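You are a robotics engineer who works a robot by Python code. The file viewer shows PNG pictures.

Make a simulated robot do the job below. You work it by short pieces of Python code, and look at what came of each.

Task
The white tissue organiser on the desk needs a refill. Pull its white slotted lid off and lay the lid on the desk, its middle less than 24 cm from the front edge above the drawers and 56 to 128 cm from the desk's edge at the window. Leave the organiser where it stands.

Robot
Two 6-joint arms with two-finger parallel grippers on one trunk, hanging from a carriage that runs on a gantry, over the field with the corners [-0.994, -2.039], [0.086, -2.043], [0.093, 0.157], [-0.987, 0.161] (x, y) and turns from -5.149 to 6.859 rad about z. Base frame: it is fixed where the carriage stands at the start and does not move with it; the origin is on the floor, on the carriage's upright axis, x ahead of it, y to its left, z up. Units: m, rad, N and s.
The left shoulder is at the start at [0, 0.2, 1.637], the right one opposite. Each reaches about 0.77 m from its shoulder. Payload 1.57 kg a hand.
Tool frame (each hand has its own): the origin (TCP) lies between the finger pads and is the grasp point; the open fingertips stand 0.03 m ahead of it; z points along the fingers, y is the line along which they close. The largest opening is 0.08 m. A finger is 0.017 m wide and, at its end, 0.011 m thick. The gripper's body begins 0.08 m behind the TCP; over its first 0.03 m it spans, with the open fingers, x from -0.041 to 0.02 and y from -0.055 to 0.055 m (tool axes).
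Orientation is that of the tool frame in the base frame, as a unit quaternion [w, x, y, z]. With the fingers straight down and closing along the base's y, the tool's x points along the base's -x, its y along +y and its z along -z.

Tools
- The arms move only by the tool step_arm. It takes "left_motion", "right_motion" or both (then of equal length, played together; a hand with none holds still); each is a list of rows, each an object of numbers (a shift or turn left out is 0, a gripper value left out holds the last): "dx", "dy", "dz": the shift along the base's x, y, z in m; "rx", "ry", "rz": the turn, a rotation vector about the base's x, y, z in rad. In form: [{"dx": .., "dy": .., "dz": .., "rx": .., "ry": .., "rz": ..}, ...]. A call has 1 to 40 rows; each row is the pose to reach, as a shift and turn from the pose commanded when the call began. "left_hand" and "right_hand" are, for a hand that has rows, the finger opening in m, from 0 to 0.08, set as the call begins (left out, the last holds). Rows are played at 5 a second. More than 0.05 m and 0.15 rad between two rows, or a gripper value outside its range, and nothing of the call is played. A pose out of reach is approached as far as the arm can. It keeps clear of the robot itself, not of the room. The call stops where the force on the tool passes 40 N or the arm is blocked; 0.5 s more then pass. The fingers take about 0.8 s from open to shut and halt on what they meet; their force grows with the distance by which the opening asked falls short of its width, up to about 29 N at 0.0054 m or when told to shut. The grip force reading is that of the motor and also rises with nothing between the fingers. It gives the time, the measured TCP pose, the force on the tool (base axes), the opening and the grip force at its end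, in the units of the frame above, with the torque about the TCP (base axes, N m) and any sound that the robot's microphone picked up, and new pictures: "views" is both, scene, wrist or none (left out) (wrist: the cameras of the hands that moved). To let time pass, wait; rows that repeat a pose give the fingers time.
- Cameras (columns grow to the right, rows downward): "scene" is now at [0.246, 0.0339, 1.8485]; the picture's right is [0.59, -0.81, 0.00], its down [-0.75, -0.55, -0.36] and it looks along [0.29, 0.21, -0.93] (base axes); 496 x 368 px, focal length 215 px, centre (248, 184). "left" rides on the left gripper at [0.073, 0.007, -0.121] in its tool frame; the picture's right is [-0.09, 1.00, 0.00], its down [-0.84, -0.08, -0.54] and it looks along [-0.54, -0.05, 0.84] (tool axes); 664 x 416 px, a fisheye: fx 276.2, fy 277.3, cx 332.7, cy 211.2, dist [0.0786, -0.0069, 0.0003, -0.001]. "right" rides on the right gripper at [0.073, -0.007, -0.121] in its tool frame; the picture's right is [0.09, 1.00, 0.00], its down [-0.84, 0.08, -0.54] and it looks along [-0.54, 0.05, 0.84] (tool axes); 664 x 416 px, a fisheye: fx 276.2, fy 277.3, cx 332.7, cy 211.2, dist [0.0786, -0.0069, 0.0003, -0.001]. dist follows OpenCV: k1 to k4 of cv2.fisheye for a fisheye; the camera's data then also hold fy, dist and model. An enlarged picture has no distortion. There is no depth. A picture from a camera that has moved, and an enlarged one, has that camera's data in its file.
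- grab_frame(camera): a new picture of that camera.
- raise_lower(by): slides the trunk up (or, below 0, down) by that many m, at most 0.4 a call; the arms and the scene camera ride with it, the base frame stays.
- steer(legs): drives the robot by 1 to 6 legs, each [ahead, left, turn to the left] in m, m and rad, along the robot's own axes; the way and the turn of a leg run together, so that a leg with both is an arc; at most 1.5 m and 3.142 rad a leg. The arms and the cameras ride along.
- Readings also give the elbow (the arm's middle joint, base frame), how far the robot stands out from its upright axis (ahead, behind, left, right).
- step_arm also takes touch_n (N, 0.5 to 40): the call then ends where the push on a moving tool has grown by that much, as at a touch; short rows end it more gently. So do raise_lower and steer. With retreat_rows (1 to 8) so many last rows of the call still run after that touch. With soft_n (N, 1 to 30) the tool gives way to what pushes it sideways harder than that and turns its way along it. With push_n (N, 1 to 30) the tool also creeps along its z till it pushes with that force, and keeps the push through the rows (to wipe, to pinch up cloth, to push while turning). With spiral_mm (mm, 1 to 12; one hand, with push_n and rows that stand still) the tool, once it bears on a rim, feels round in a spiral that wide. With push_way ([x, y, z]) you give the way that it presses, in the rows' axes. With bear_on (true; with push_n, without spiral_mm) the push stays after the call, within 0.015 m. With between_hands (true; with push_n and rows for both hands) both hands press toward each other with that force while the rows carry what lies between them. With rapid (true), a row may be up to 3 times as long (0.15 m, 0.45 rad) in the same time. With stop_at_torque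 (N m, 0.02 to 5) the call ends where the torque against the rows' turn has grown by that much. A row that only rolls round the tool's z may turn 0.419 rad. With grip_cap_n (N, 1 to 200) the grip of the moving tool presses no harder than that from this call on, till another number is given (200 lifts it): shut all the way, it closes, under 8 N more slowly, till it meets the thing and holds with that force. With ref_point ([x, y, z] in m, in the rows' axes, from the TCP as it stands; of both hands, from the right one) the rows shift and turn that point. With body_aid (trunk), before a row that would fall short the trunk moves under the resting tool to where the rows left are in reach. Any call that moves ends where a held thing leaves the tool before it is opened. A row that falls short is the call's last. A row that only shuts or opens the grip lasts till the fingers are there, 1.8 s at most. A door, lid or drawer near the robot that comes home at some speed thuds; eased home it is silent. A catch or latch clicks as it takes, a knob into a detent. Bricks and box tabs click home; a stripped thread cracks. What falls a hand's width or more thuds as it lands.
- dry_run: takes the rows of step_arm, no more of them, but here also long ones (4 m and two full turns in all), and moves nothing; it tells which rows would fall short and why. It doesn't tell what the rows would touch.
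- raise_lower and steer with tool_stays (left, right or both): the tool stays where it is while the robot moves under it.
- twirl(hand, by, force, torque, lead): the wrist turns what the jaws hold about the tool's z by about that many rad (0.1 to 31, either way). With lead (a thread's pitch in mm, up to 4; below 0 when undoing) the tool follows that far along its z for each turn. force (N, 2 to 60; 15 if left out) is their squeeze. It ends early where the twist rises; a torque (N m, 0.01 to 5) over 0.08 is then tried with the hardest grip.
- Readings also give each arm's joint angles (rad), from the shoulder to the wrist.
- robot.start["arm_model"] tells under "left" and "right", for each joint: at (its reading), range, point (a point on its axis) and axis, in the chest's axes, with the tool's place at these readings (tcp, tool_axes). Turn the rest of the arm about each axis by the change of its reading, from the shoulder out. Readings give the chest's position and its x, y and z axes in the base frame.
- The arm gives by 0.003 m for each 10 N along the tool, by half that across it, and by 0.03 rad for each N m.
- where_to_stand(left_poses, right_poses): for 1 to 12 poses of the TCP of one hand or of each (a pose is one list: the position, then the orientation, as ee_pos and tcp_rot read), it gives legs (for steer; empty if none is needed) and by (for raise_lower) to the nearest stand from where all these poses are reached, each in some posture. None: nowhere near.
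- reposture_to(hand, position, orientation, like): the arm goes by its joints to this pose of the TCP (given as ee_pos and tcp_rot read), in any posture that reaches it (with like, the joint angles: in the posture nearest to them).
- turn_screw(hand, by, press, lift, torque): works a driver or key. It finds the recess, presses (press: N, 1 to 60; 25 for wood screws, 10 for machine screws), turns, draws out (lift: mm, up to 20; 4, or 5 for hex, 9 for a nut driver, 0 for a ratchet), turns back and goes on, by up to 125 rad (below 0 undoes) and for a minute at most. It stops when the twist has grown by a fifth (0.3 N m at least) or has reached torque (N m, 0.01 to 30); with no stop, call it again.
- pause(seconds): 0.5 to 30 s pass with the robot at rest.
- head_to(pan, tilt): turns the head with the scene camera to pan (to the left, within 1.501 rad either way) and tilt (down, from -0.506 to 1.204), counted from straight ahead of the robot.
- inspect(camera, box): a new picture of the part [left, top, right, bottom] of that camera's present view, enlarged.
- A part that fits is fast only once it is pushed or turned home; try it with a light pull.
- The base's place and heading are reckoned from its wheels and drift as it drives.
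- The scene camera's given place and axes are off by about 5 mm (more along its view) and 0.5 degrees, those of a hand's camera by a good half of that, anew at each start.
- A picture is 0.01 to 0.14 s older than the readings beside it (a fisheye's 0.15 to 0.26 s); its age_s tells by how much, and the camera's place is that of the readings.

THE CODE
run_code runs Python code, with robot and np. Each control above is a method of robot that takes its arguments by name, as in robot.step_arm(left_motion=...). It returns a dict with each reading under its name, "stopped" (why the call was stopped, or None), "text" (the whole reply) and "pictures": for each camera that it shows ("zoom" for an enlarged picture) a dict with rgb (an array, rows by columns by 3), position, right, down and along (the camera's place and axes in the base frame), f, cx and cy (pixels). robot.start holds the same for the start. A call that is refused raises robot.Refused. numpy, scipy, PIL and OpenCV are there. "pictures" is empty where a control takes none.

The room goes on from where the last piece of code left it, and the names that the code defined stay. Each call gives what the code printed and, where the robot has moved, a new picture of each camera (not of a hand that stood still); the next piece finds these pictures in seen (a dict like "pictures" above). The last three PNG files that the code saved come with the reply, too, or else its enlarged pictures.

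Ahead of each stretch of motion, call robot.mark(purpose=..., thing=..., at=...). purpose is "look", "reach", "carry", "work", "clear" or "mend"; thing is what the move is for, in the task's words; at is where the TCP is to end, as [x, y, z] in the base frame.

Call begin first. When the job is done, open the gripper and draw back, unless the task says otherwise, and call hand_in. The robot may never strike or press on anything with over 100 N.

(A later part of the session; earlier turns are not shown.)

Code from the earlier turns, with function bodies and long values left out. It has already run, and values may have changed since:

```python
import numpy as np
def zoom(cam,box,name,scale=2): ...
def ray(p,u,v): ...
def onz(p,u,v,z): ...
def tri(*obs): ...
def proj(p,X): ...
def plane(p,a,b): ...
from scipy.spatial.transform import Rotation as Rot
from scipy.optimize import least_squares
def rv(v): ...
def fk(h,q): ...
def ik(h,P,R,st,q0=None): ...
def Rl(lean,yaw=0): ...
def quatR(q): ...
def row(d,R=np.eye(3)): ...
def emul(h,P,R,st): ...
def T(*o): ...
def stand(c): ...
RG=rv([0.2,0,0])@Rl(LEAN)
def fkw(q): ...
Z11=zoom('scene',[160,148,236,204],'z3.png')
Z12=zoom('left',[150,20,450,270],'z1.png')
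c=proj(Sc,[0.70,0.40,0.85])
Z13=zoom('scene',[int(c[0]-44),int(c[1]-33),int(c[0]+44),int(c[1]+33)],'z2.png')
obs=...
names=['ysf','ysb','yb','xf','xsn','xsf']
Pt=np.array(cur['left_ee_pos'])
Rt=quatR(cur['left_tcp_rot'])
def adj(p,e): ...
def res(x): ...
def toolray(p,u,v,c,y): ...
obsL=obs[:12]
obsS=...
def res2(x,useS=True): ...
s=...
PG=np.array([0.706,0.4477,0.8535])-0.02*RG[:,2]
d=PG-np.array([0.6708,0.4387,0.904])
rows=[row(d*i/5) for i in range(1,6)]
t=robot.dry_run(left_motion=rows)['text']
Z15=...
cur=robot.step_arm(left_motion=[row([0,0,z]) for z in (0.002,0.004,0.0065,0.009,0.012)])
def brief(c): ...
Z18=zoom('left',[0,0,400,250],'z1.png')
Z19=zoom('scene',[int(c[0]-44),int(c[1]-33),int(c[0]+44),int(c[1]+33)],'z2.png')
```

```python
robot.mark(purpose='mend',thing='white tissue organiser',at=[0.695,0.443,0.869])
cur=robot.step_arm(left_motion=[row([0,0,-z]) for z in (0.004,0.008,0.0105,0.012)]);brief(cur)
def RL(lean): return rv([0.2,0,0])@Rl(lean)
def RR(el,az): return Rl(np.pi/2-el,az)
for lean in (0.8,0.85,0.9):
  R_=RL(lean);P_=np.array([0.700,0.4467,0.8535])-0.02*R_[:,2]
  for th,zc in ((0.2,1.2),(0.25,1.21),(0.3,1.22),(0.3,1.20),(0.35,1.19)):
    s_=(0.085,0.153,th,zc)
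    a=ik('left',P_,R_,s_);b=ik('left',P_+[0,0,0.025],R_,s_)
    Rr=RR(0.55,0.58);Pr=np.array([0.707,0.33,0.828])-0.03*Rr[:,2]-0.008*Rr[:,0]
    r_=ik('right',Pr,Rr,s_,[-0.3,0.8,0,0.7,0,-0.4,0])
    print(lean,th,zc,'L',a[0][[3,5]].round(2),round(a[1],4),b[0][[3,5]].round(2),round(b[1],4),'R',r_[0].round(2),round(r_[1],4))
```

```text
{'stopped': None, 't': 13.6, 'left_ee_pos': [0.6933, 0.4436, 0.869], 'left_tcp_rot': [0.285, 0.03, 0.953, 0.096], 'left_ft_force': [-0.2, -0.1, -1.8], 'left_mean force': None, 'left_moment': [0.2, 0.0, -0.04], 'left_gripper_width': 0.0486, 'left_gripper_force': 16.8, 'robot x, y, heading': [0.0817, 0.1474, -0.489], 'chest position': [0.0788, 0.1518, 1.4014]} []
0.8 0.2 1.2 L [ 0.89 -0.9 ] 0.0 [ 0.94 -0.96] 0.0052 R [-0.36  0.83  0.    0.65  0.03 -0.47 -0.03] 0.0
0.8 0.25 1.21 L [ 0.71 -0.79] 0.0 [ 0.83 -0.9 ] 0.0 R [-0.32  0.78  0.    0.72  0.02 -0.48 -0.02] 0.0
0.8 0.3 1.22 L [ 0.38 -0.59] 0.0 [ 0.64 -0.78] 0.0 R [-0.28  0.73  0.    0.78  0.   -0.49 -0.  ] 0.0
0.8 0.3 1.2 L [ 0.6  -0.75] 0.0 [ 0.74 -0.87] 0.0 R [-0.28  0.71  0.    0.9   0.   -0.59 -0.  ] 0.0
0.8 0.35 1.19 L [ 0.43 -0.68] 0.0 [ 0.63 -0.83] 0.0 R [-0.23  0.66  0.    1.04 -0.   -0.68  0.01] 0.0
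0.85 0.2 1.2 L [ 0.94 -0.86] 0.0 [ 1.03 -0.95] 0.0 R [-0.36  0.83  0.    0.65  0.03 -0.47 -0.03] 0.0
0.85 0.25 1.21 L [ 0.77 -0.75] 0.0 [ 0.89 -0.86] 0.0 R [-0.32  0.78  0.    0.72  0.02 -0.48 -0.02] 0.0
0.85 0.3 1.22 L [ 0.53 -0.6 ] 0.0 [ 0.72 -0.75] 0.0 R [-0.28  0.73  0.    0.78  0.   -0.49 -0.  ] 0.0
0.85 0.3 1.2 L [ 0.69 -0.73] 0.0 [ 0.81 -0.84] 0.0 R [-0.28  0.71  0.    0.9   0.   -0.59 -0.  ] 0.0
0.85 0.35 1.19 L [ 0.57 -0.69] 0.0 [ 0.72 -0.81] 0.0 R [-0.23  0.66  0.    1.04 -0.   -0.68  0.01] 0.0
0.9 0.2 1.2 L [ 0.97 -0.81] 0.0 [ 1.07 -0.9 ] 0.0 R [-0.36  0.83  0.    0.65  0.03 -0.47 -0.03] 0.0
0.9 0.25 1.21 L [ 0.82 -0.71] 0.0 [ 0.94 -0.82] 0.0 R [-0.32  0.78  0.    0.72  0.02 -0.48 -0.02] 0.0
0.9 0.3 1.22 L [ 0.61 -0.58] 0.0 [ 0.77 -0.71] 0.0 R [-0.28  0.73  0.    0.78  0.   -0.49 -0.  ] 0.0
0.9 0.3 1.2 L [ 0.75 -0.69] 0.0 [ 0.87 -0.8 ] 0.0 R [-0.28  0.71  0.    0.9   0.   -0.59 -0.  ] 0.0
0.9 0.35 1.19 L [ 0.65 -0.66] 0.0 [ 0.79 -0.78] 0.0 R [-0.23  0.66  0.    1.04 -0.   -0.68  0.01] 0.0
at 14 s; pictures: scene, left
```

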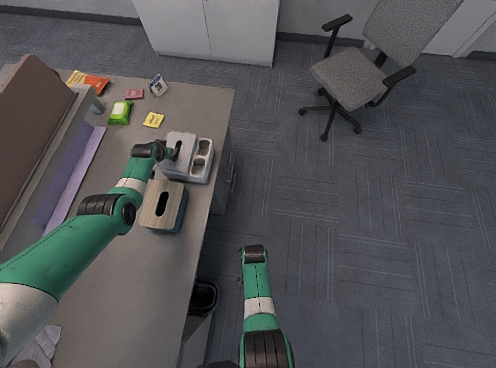

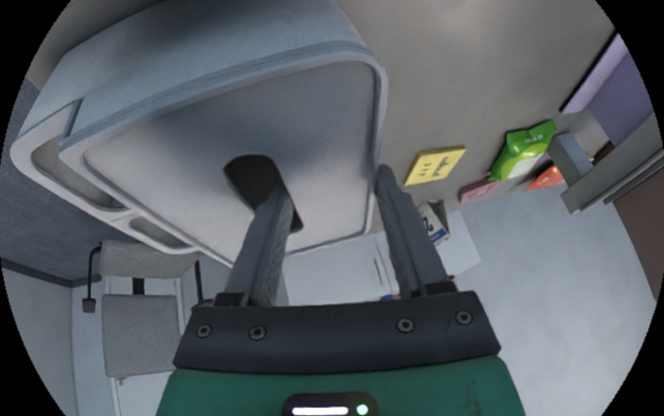

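```python
st=stand(cur)
RW=RL(0.9);PW=np.array([0.672,0.439,0.901])
for th,zc in ((st[2],1.40),(st[2],1.35),(st[2],1.30),(st[2],1.29),(-0.2,1.30),(0.1,1.30),(0.27,1.30),(0.27,1.29),(0.27,1.25),(0.27,1.215)):
    q,e=ik('left',PW,RW,(0.080,0.15,th,zc));print(th,zc,q.round(2),round(e,4))
Rr=RR(0.55,0.58);Pr=np.array([0.707,0.33,0.828])-0.03*Rr[:,2]-0.008*Rr[:,0]
PrW=Pr-0.03*Rr[:,2]+[0,0,0.03]
qr1,e=ik('right',PrW,Rr,(0.080,0.15,0.27,1.215),[-0.3,0.8,0,0.7,0,-0.4,0]);print(PrW,qr1,e)
print('left camera in Z19',2*proj(Z19,Z18['position']))
Zr=zoom('scene',[215,230,295,290],'z1.png')
```

```text
-0.489 1.4 [ 0.75  0.25  0.    1.13  0.18 -0.47 -0.47] 0.0
-0.489 1.35 [ 0.75  0.21  0.    1.4   0.12 -0.71 -0.41] 0.0
-0.489 1.3 [ 0.75  0.21  0.    1.61  0.1  -0.91 -0.38] 0.0
-0.489 1.29 [ 0.75  0.22  0.    1.65  0.1  -0.95 -0.37] 0.0
-0.2 1.3 [ 0.37  0.38  0.    1.35  0.02 -0.82 -0.28] 0.0
0.1 1.3 [ 0.04  0.63  0.    0.92 -0.02 -0.64 -0.23] 0.0
0.27 1.3 [-0.12  0.92  0.    0.34 -0.02 -0.34 -0.22] 0.0
0.27 1.29 [-0.12  0.85  0.    0.53 -0.02 -0.47 -0.23] 0.0
0.27 1.25 [-0.12  0.78  0.    0.84 -0.01 -0.71 -0.24] 0.0
0.27 1.215 [-0.12  0.78  0.    0.99 -0.01 -0.86 -0.24] 0.0
[0.6677 0.3043 0.8962] [-0.3032  0.6442  0.      1.1558  0.0083 -0.7792 -0.0095] 2.2233492133040043e-08
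left camera in Z19 [184.8796 587.3032]
at 14 s; pictures: z1.png
```

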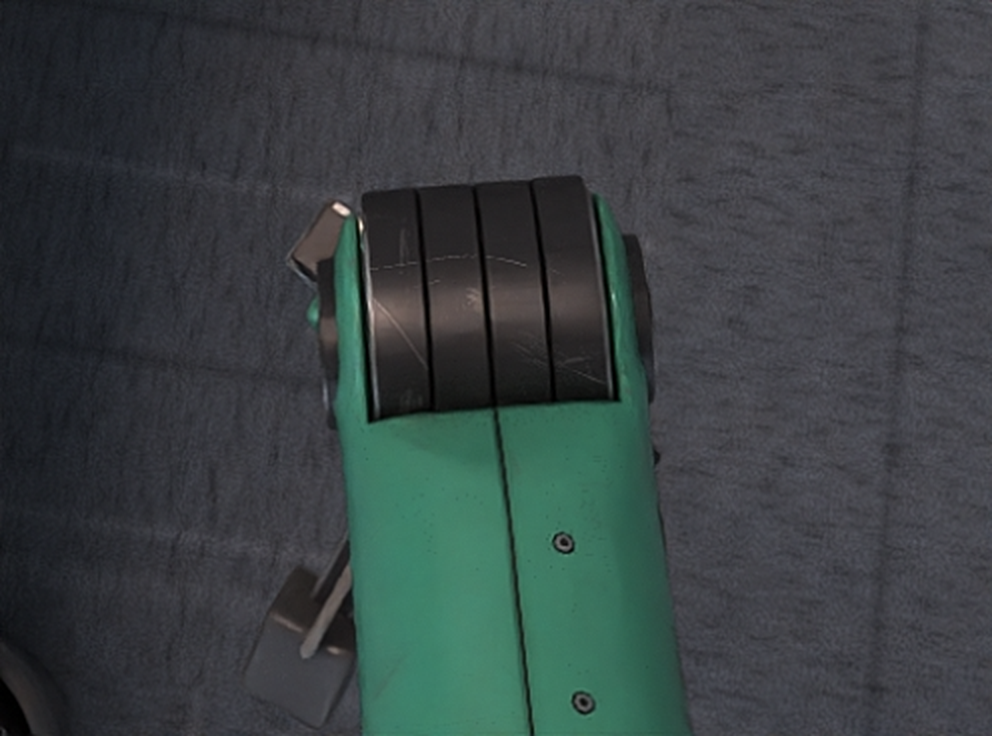

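```python
PW=np.array([0.668,0.438,0.901])
THF=0.25;ZF=1.21
qr1,e=ik('right',PrW,Rr,(0.080,0.15,THF,ZF),[-0.3,0.8,0,0.7,0,-0.4,0]);print(qr1,e)
def ss(s): s=min(max(s,0),1);return s*s*(3-2*s)
def jrows(h,q1,n,c):
    s_=stand(c);Rb=rv([0,0,s_[2]]);q0=np.array(c[h+'_joint angles']);p0,R0,_=fk(h,q0);out=[]
    for i in range(1,n+1):
        p,R,_=fk(h,q0+(q1-q0)*ss(i/n));out.append(row(Rb@(p-p0),Rb@R@R0.T@Rb.T))
    return out
def lrows(h,P,R,fr,c):
    d=np.array(P)-c[h+'_ee_pos'];w=Rot.from_matrix(R@quatR(c[h+'_tcp_rot']).T).as_rotvec()
    return [row(d*s,rv(w*s)) for s in fr]
n=17
rr=jrows('right',qr1,n,cur);lr=lrows('left',PW,RW,[ss((i-4)/10) for i in range(1,n+1)],cur)
print(max(np.linalg.norm([a[k]-b[k] for k in('dx','dy','dz')]) for a,b in zip(rr,rr[1:])),rr[-1])
t=robot.dry_run(left_motion=lr,right_motion=rr)['text'];print(t)
if 'short' not in t:
    robot.mark(purpose='reach',thing='white tissue organiser',at=Pr.tolist())
    cur=robot.step_arm(left_motion=lr,right_motion=rr,left_hand=0.06,right_hand=0.0);brief(cur);print(cur['right_ee_pos'],cur['right_joint angles'])
    if not cur['stopped']:
        cur=robot.raise_lower(by=1.302-cur['chest position'][2],tool_stays='left');brief(cur);print(cur['left_joint angles'],cur['left_elbow'],cur['right_ee_pos'],cur['right_elbow'])
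```

```text
[-0.3205  0.662   0.      1.1434  0.0116 -0.7846 -0.0132] 1.5327632223267957e-08
0.04237969990758549 {'dx': 0.2792313918793092, 'dy': -0.1849304567572217, 'dz': 0.3130636531550564, 'rx': -0.32669949525791353, 'ry': -0.970855627722317, 'rz': 0.3005297870124438}
every row is in reach
{'stopped': None, 't': 17.3, 'left_ee_pos': [0.668, 0.4384, 0.9019], 'left_tcp_rot': [0.431, 0.044, 0.897, 0.09], 'left_ft_force': [-0.7, -0.4, 0.0], 'left_mean force': None, 'left_moment': [0.02, -0.03, 0.0], 'left_gripper_width': 0.0596, 'left_gripper_force': 0.1, 'robot x, y, heading': [0.0817, 0.1474, -0.489], 'chest position': [0.0789, 0.1517, 1.4014]} []
[0.6173, -0.1309, 1.0868] [-0.321, 0.661, 0.0, 1.141, 0.01, -0.782, -0.016]
{'stopped': None, 't': 19.4, 'left_ee_pos': [0.668, 0.4386, 0.9021], 'left_tcp_rot': [0.431, 0.044, 0.897, 0.09], 'left_ft_force': [-0.3, 0.7, 0.3], 'left_mean force': None, 'left_moment': [-0.01, -0.01, -0.01], 'left_gripper_width': 0.0596, 'left_gripper_force': 0.0, 'robot x, y, heading': [0.0817, 0.1474, -0.489], 'chest position': [0.08, 0.1523, 1.3009]} []
[0.749, 0.206, 0.0, 1.62, 0.101, -0.92, -0.38] [0.2659, 0.3538, 1.009] [0.6174, -0.1307, 0.9886] [0.1959, -0.0604, 1.0853]
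at 19 s; pictures: scene, right, left
```

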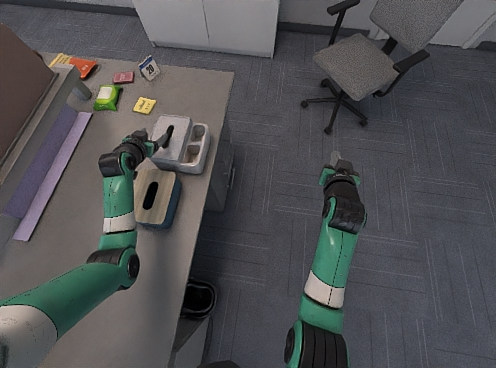

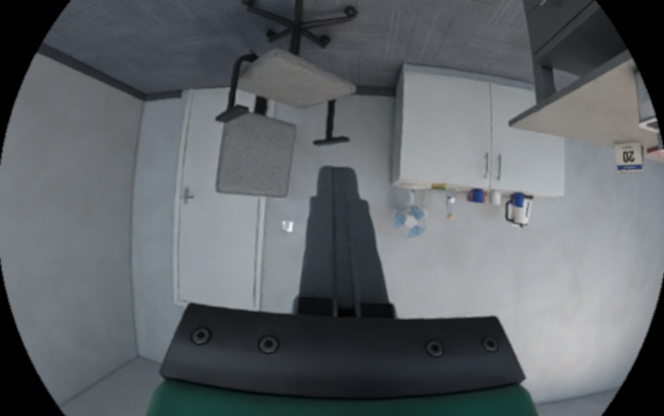

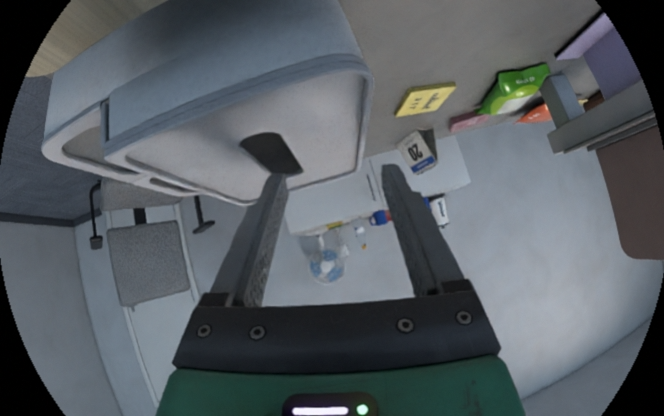

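```python
ZA=zoom('left',[100,20,450,270],'z3.png',1)
robot.mark(purpose='reach',thing='white tissue organiser',at=Pr.tolist())
cur=robot.steer(legs=[[0,0,THF-cur['robot x, y, heading'][2]]],tool_stays='left');brief(cur);print(cur['left_joint angles'],cur['right_ee_pos'],cur['right_tcp_rot'])
ZB=zoom('left',[100,20,450,270],'z1.png',1)
Rc=robot.grab_frame(camera='right')['pictures']['right'];c=proj(Rc,[0.70,0.34,0.83]);print(c)
ZC_=zoom('right',[int(c[0]-120),0,int(c[0]+120),200],'z2.png')
```

```text
{'stopped': None, 't': 26.0, 'left_ee_pos': [0.6669, 0.4423, 0.9013], 'left_tcp_rot': [0.432, 0.038, 0.896, 0.092], 'left_ft_force': [-0.2, 0.9, 0.3], 'left_mean force': None, 'left_moment': [0.02, -0.02, 0.02], 'left_gripper_width': 0.0596, 'left_gripper_force': 0.1, 'robot x, y, heading': [0.0818, 0.1523, 0.261], 'chest position': [0.08, 0.1522, 1.3011]} []
[-0.108, 0.822, 0.0, 0.538, -0.035, -0.447, -0.209] [0.6647, 0.3097, 0.9876] [0.468, -0.253, 0.835, 0.14]
[356.0708   4.6132]
at 26 s; pictures: scene, right, left, z3.png, z1.png, z2.png
```

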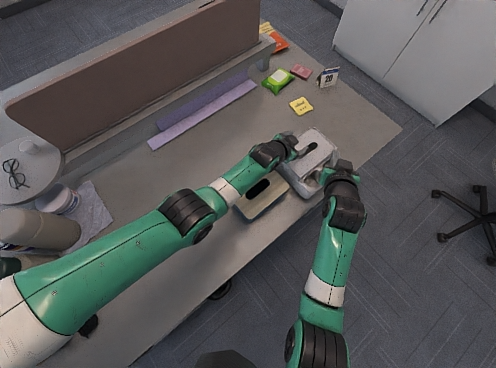

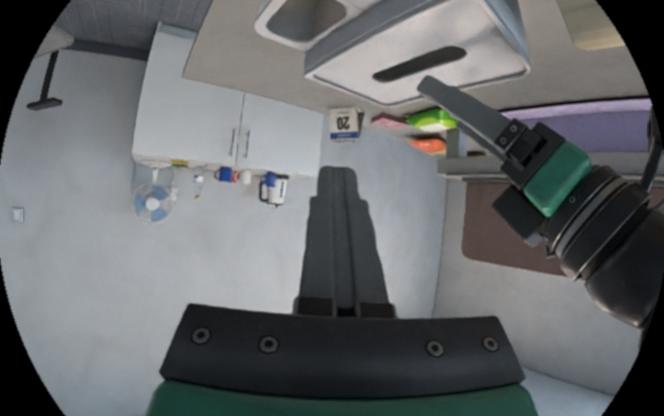

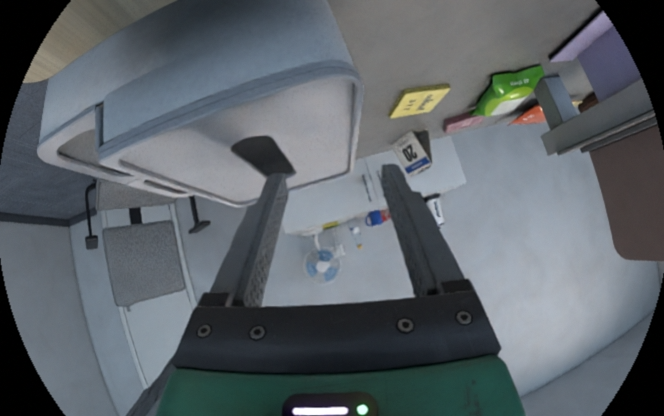

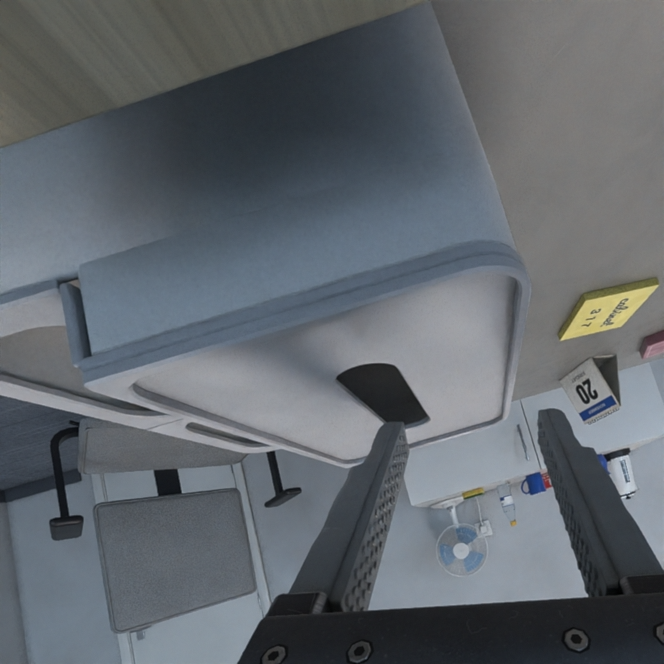

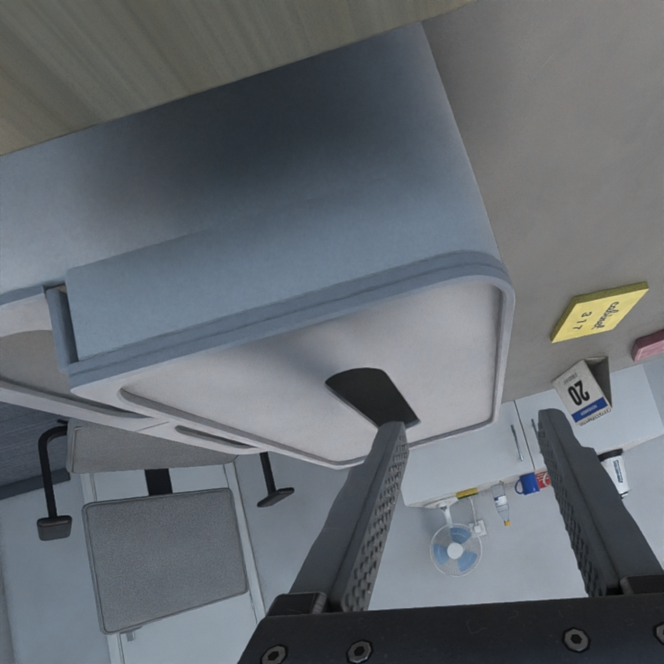

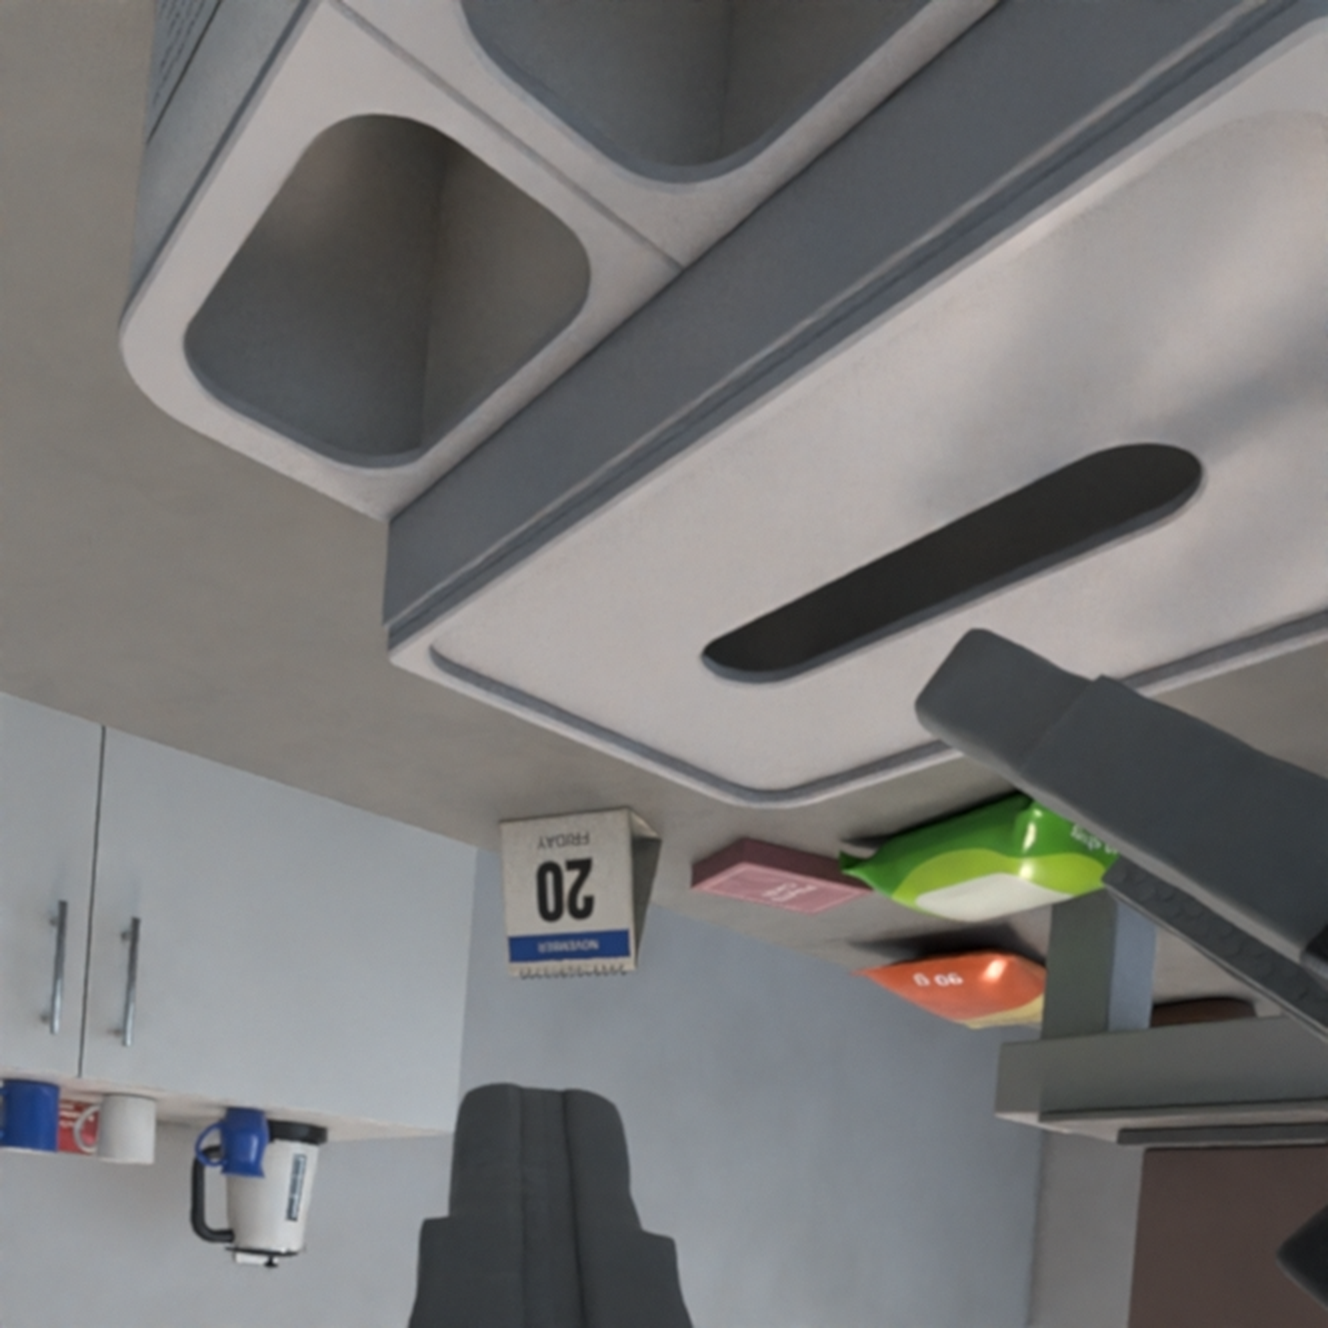

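```python
robot.mark(purpose='reach',thing='white tissue organiser',at=Pr.tolist())
cur=robot.raise_lower(by=1.212-cur['chest position'][2],tool_stays='left');brief(cur);print(cur['left_joint angles'],cur['right_ee_pos'],cur['right_tcp_rot'])
ZD=zoom('left',[150,40,450,270],'z1.png')
ZE=zoom('right',[220,0,560,230],'z2.png')
Sc=robot.grab_frame(camera='scene')['pictures']['scene'];c=proj(Sc,[0.68,0.38,0.85]);SB=[int(c[0]-52),int(c[1]-39),int(c[0]+52),int(c[1]+39)]
ZF_=zoom('scene',SB,'z3.png')
```

```text
{'stopped': None, 't': 28.0, 'left_ee_pos': [0.6659, 0.4438, 0.9015], 'left_tcp_rot': [0.432, 0.039, 0.896, 0.092], 'left_ft_force': [-0.3, 0.3, -0.4], 'left_mean force': None, 'left_moment': [0.02, 0.0, -0.01], 'left_gripper_width': 0.0596, 'left_gripper_force': 0.1, 'robot x, y, heading': [0.0818, 0.1523, 0.261], 'chest position': [0.0789, 0.1509, 1.2135]} []
[-0.108, 0.752, 0.0, 1.063, -0.019, -0.901, -0.229] [0.6646, 0.3086, 0.8981] [0.468, -0.253, 0.835, 0.14]
at 28 s; pictures: scene, right, z1.png, z2.png, z3.png
```

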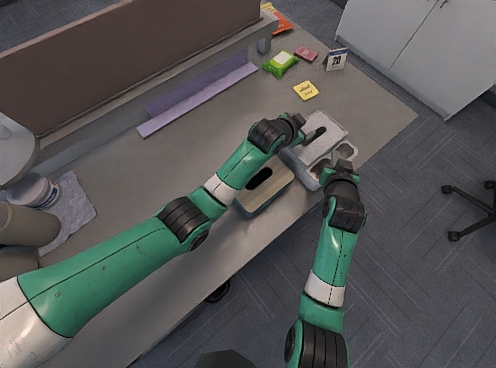

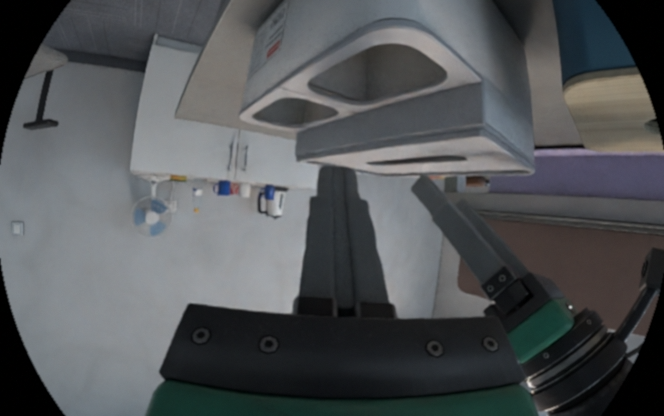

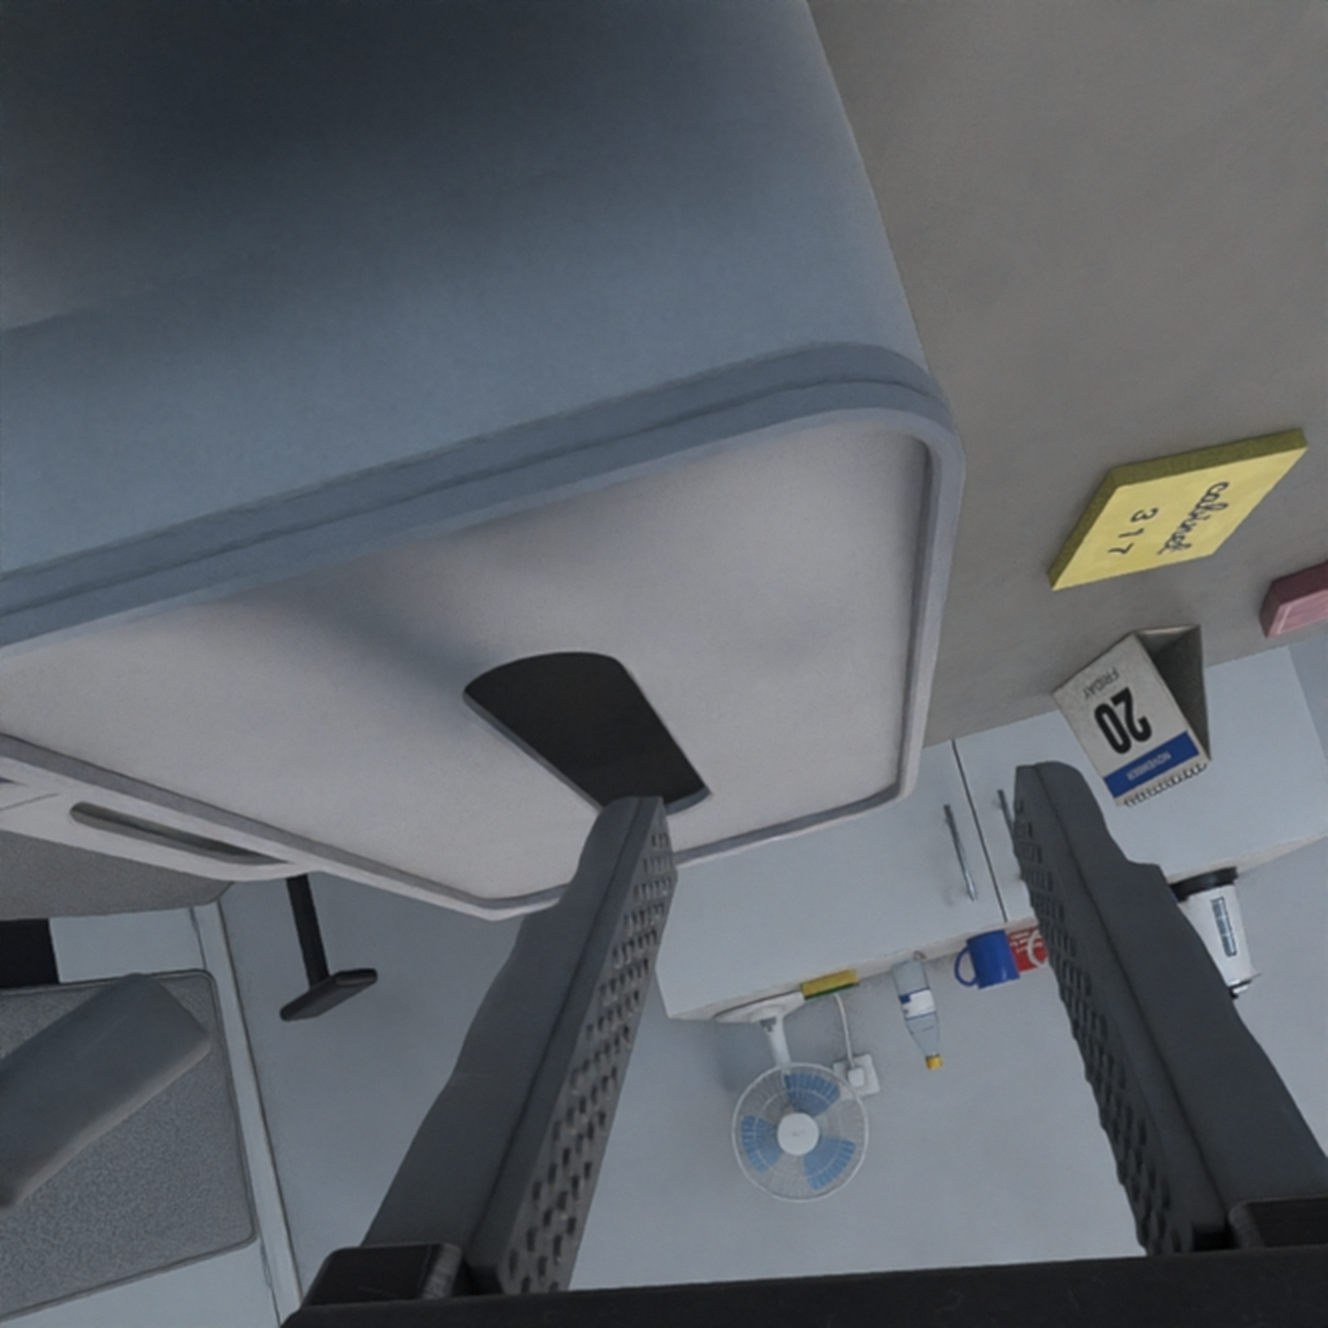

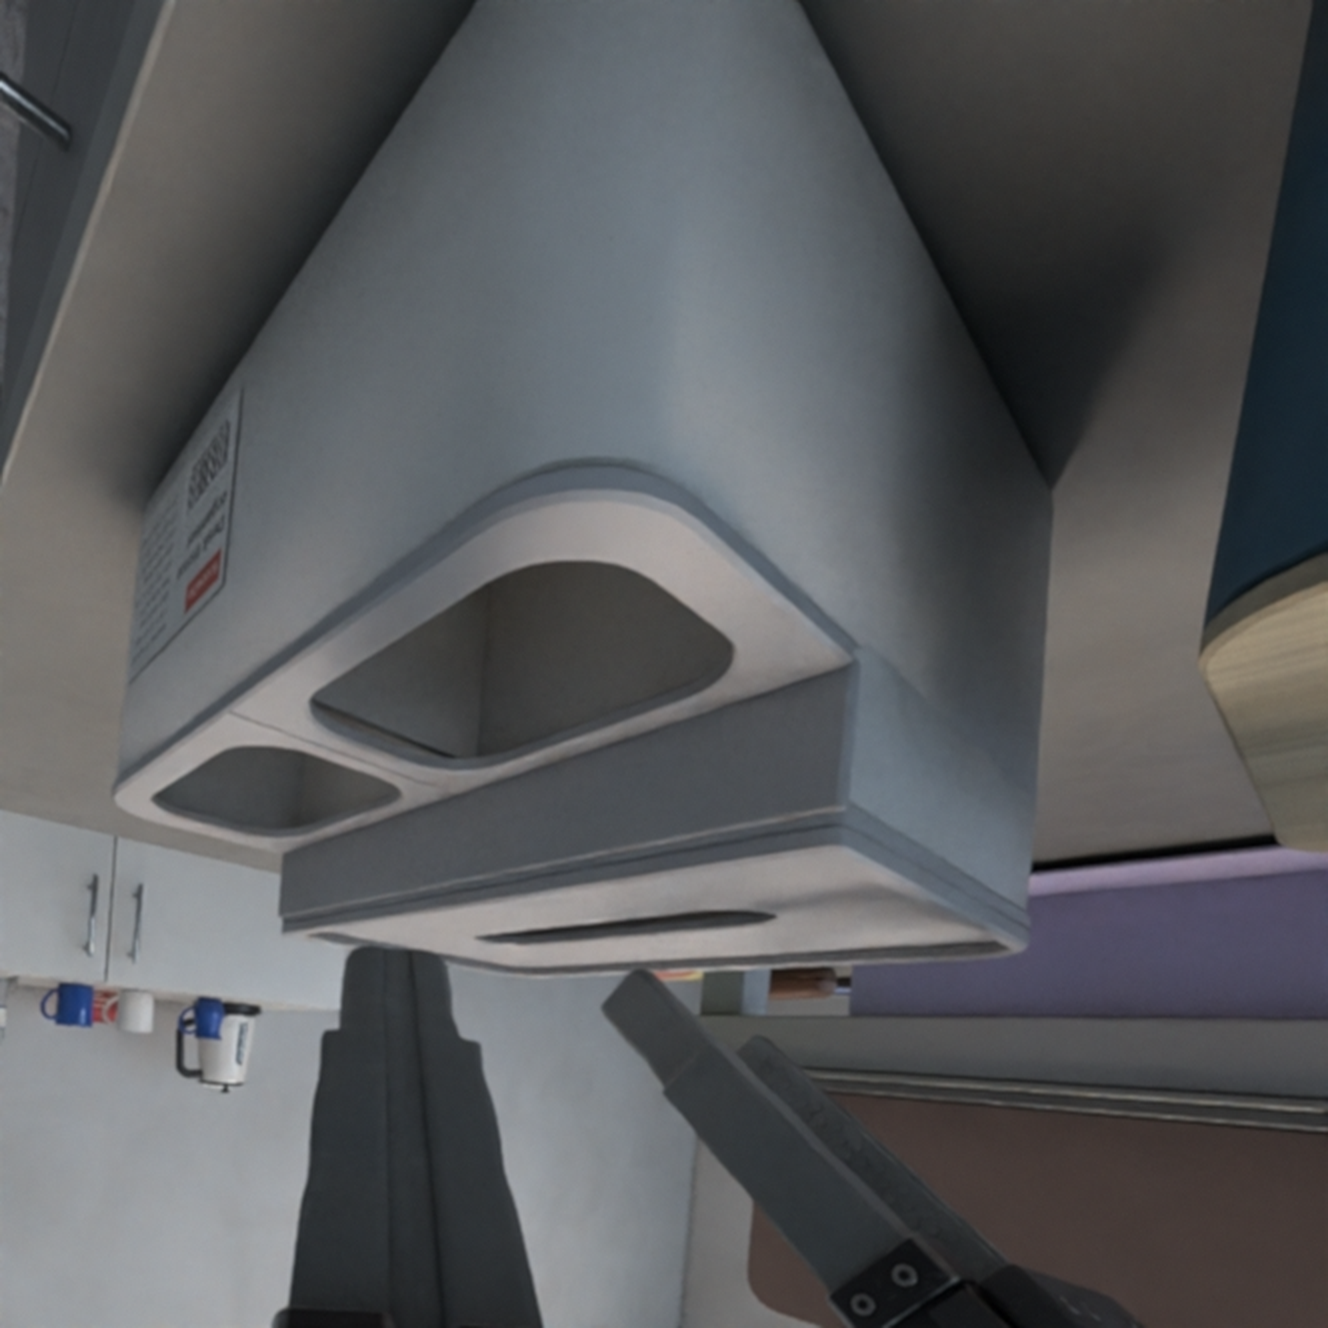

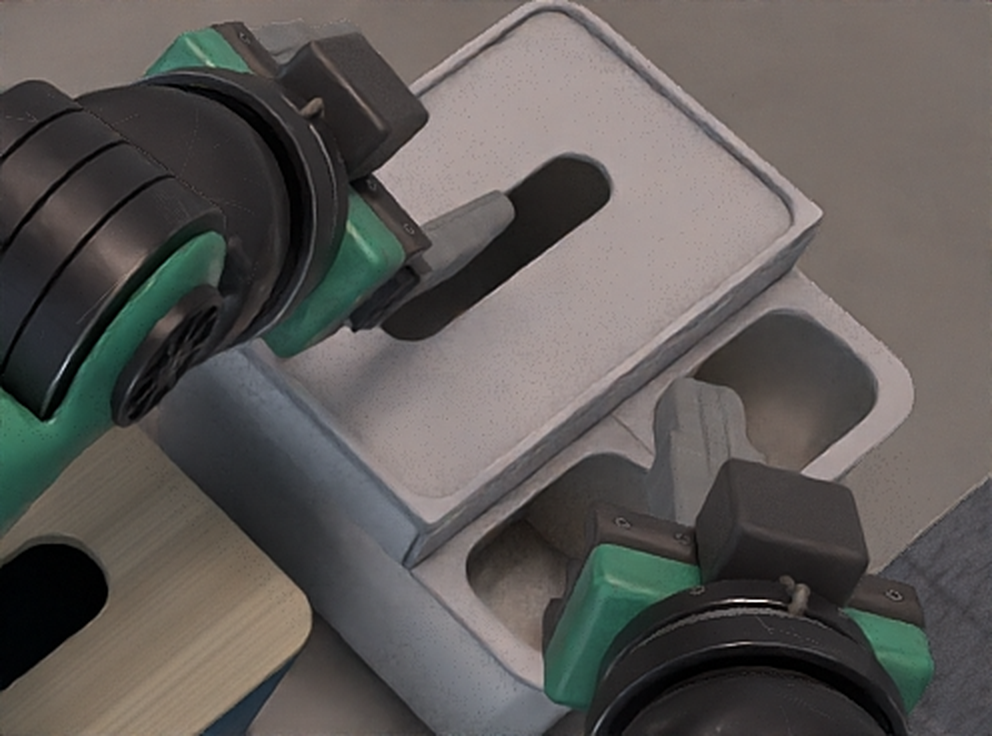

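```python
eL=s.x[:6]
for nm,Zq,pts in (('now',ZD,[(630,670,0),(708,782,0),(470,703,0),(595,808,0),(964,500,1),(917,780,1),(555,654,0)]),('before',ZA,[(2*398,2*369,0),(2*429,2*415,0),(2*529,2*300,1),(2*511,2*408,1),(2*370,2*364,0)]),('gripped',Z15,[(375,575,0),(527,900,0),(1005,130,1),(889,915,1),(215,509,0)])):
    q=adj(Zq,eL);print(nm,[onz(q,u/2,v/2,0.8535+0.0025*k)[:2].round(4).tolist() for u,v,k in pts])
print('bar back',T((ZC_,684,268),(ZE,460,793),(ZF_,612,412)),T((ZC_,684,268),(ZE,460,793)))
print('bar front',T((ZC_,333,0),(ZE,230,712)))
print('top ff',T((ZC_,391,660),(ZE,284,931),(ZF_,823,213)))
print('deck nf',T((ZE,851,664),(ZF_,412,568)))
Rc_=quatR(cur['right_tcp_rot']);print('tip',np.array(cur['right_ee_pos'])+Rc_@[0.008,0,0.03],2*proj(ZE,np.array(cur['right_ee_pos'])+Rc_@[0.008,0,0.03]),2*proj(ZF_,np.array(cur['right_ee_pos'])+Rc_@[-0.008,0,0.03]))
print('blue top',T((ZE,1203,662),(ZF_,311,618)))
```

```text
now [[0.6732, 0.4203], [0.7421, 0.4205], [0.6687, 0.3958], [0.7377, 0.395], [0.6459, 0.472], [0.784, 0.4705], [0.6608, 0.4122]]
before [[0.673, 0.4196], [0.7462, 0.4199], [0.6453, 0.4717], [0.7747, 0.4717], [0.6619, 0.4113]]
gripped [[0.6701, 0.4209], [0.745, 0.4206], [0.6378, 0.4712], [0.7804, 0.4699], [0.6571, 0.412]]
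bar back (array([0.7039, 0.3521, 0.8313]), [0.0034, 0.0024, 0.0043]) (array([0.6953, 0.3468, 0.8351]), [0.0008, 0.0008])
bar front (array([0.6958, 0.2862, 0.8353]), [0.0002, 0.0002])
top ff (array([0.7974, 0.3554, 0.8584]), [0.002, 0.0015, 0.002])
deck nf (array([0.6116, 0.3518, 0.8346]), [0.0033, 0.0033])
tip [0.6825 0.3204 0.8756] [389.6444 935.9993] [696.4177 412.4597]
blue top (array([0.5714, 0.3568, 0.8459]), [0.0013, 0.0013])
at 28 s; pictures: none, as the robot has not moved
```

```python
RG=RL(0.85);PG=np.array([0.704,0.4466,0.8533])-0.02*RG[:,2]
Pr=np.array([0.704,0.331,0.829])-Rc_@[0.008,0,0.03]
print(PG,Pr)
lr=lrows('left',PG,RG,[0.15,0.35,0.6,0.85,1,1,1,1,1,1,1],cur)
# line up sideways before the fingertip reaches the plate
for i,f in enumerate((0.15,0.35,0.6,0.85)): lr[i]['dy']=float((PG[1]-cur['left_ee_pos'][1])-0.2*(1-f)*0.035)*min(1,(i+1)/2)
d=Pr-np.array(cur['right_ee_pos'])
rr=[row([d[0]*a,d[1]*a,(d[2]+0.009)*b]) for a,b in ((0.3,0.12),(0.6,0.3),(0.85,0.52),(1,0.76),(1,1))]+[row([d[0],d[1],d[2]+z]) for z in (0.006,0.003,0.001,-0.001,-0.003,-0.006)]
t=robot.dry_run(left_motion=lr,right_motion=rr)['text'];print(t)
if 'short' not in t:
    robot.mark(purpose='reach',thing='white tissue organiser',at=Pr.tolist())
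    cur=robot.step_arm(left_motion=lr,right_motion=rr,touch_n=4);brief(cur);print(cur['right_ee_pos'],cur['right_ft_force'])
    ZD=zoom('left',[150,40,450,270],'z1.png',1)
    ZE=zoom('right',[220,60,560,290],'z2.png')
    ZF_=zoom('scene',SB,'z3.png')
```

```text
[0.689  0.444  0.8662] [0.6861 0.3192 0.8515]
every row is in reach
{'stopped': "stopped in row 9 (right hand): the force on the tool changed by as much as was asked; the commanded pose now lies on the row's line, as far along as the tool got", 't': 31.2, 'left_ee_pos': [0.6907, 0.4428, 0.865], 'left_tcp_rot': [0.409, 0.04, 0.907, 0.092], 'left_ft_force': [0.3, 0.4, 0.7], 'left_mean force': None, 'left_moment': [-0.02, 0.0, -0.02], 'left_gripper_width': 0.0596, 'left_gripper_force': 0.1, 'robot x, y, heading': [0.0818, 0.1523, 0.261], 'chest position': [0.0791, 0.1509, 1.2135]} []
[0.6882, 0.319, 0.8564] [0.4, -1.0, 1.4]
at 31 s; pictures: scene, right, left, z1.png, z2.png, z3.png
```

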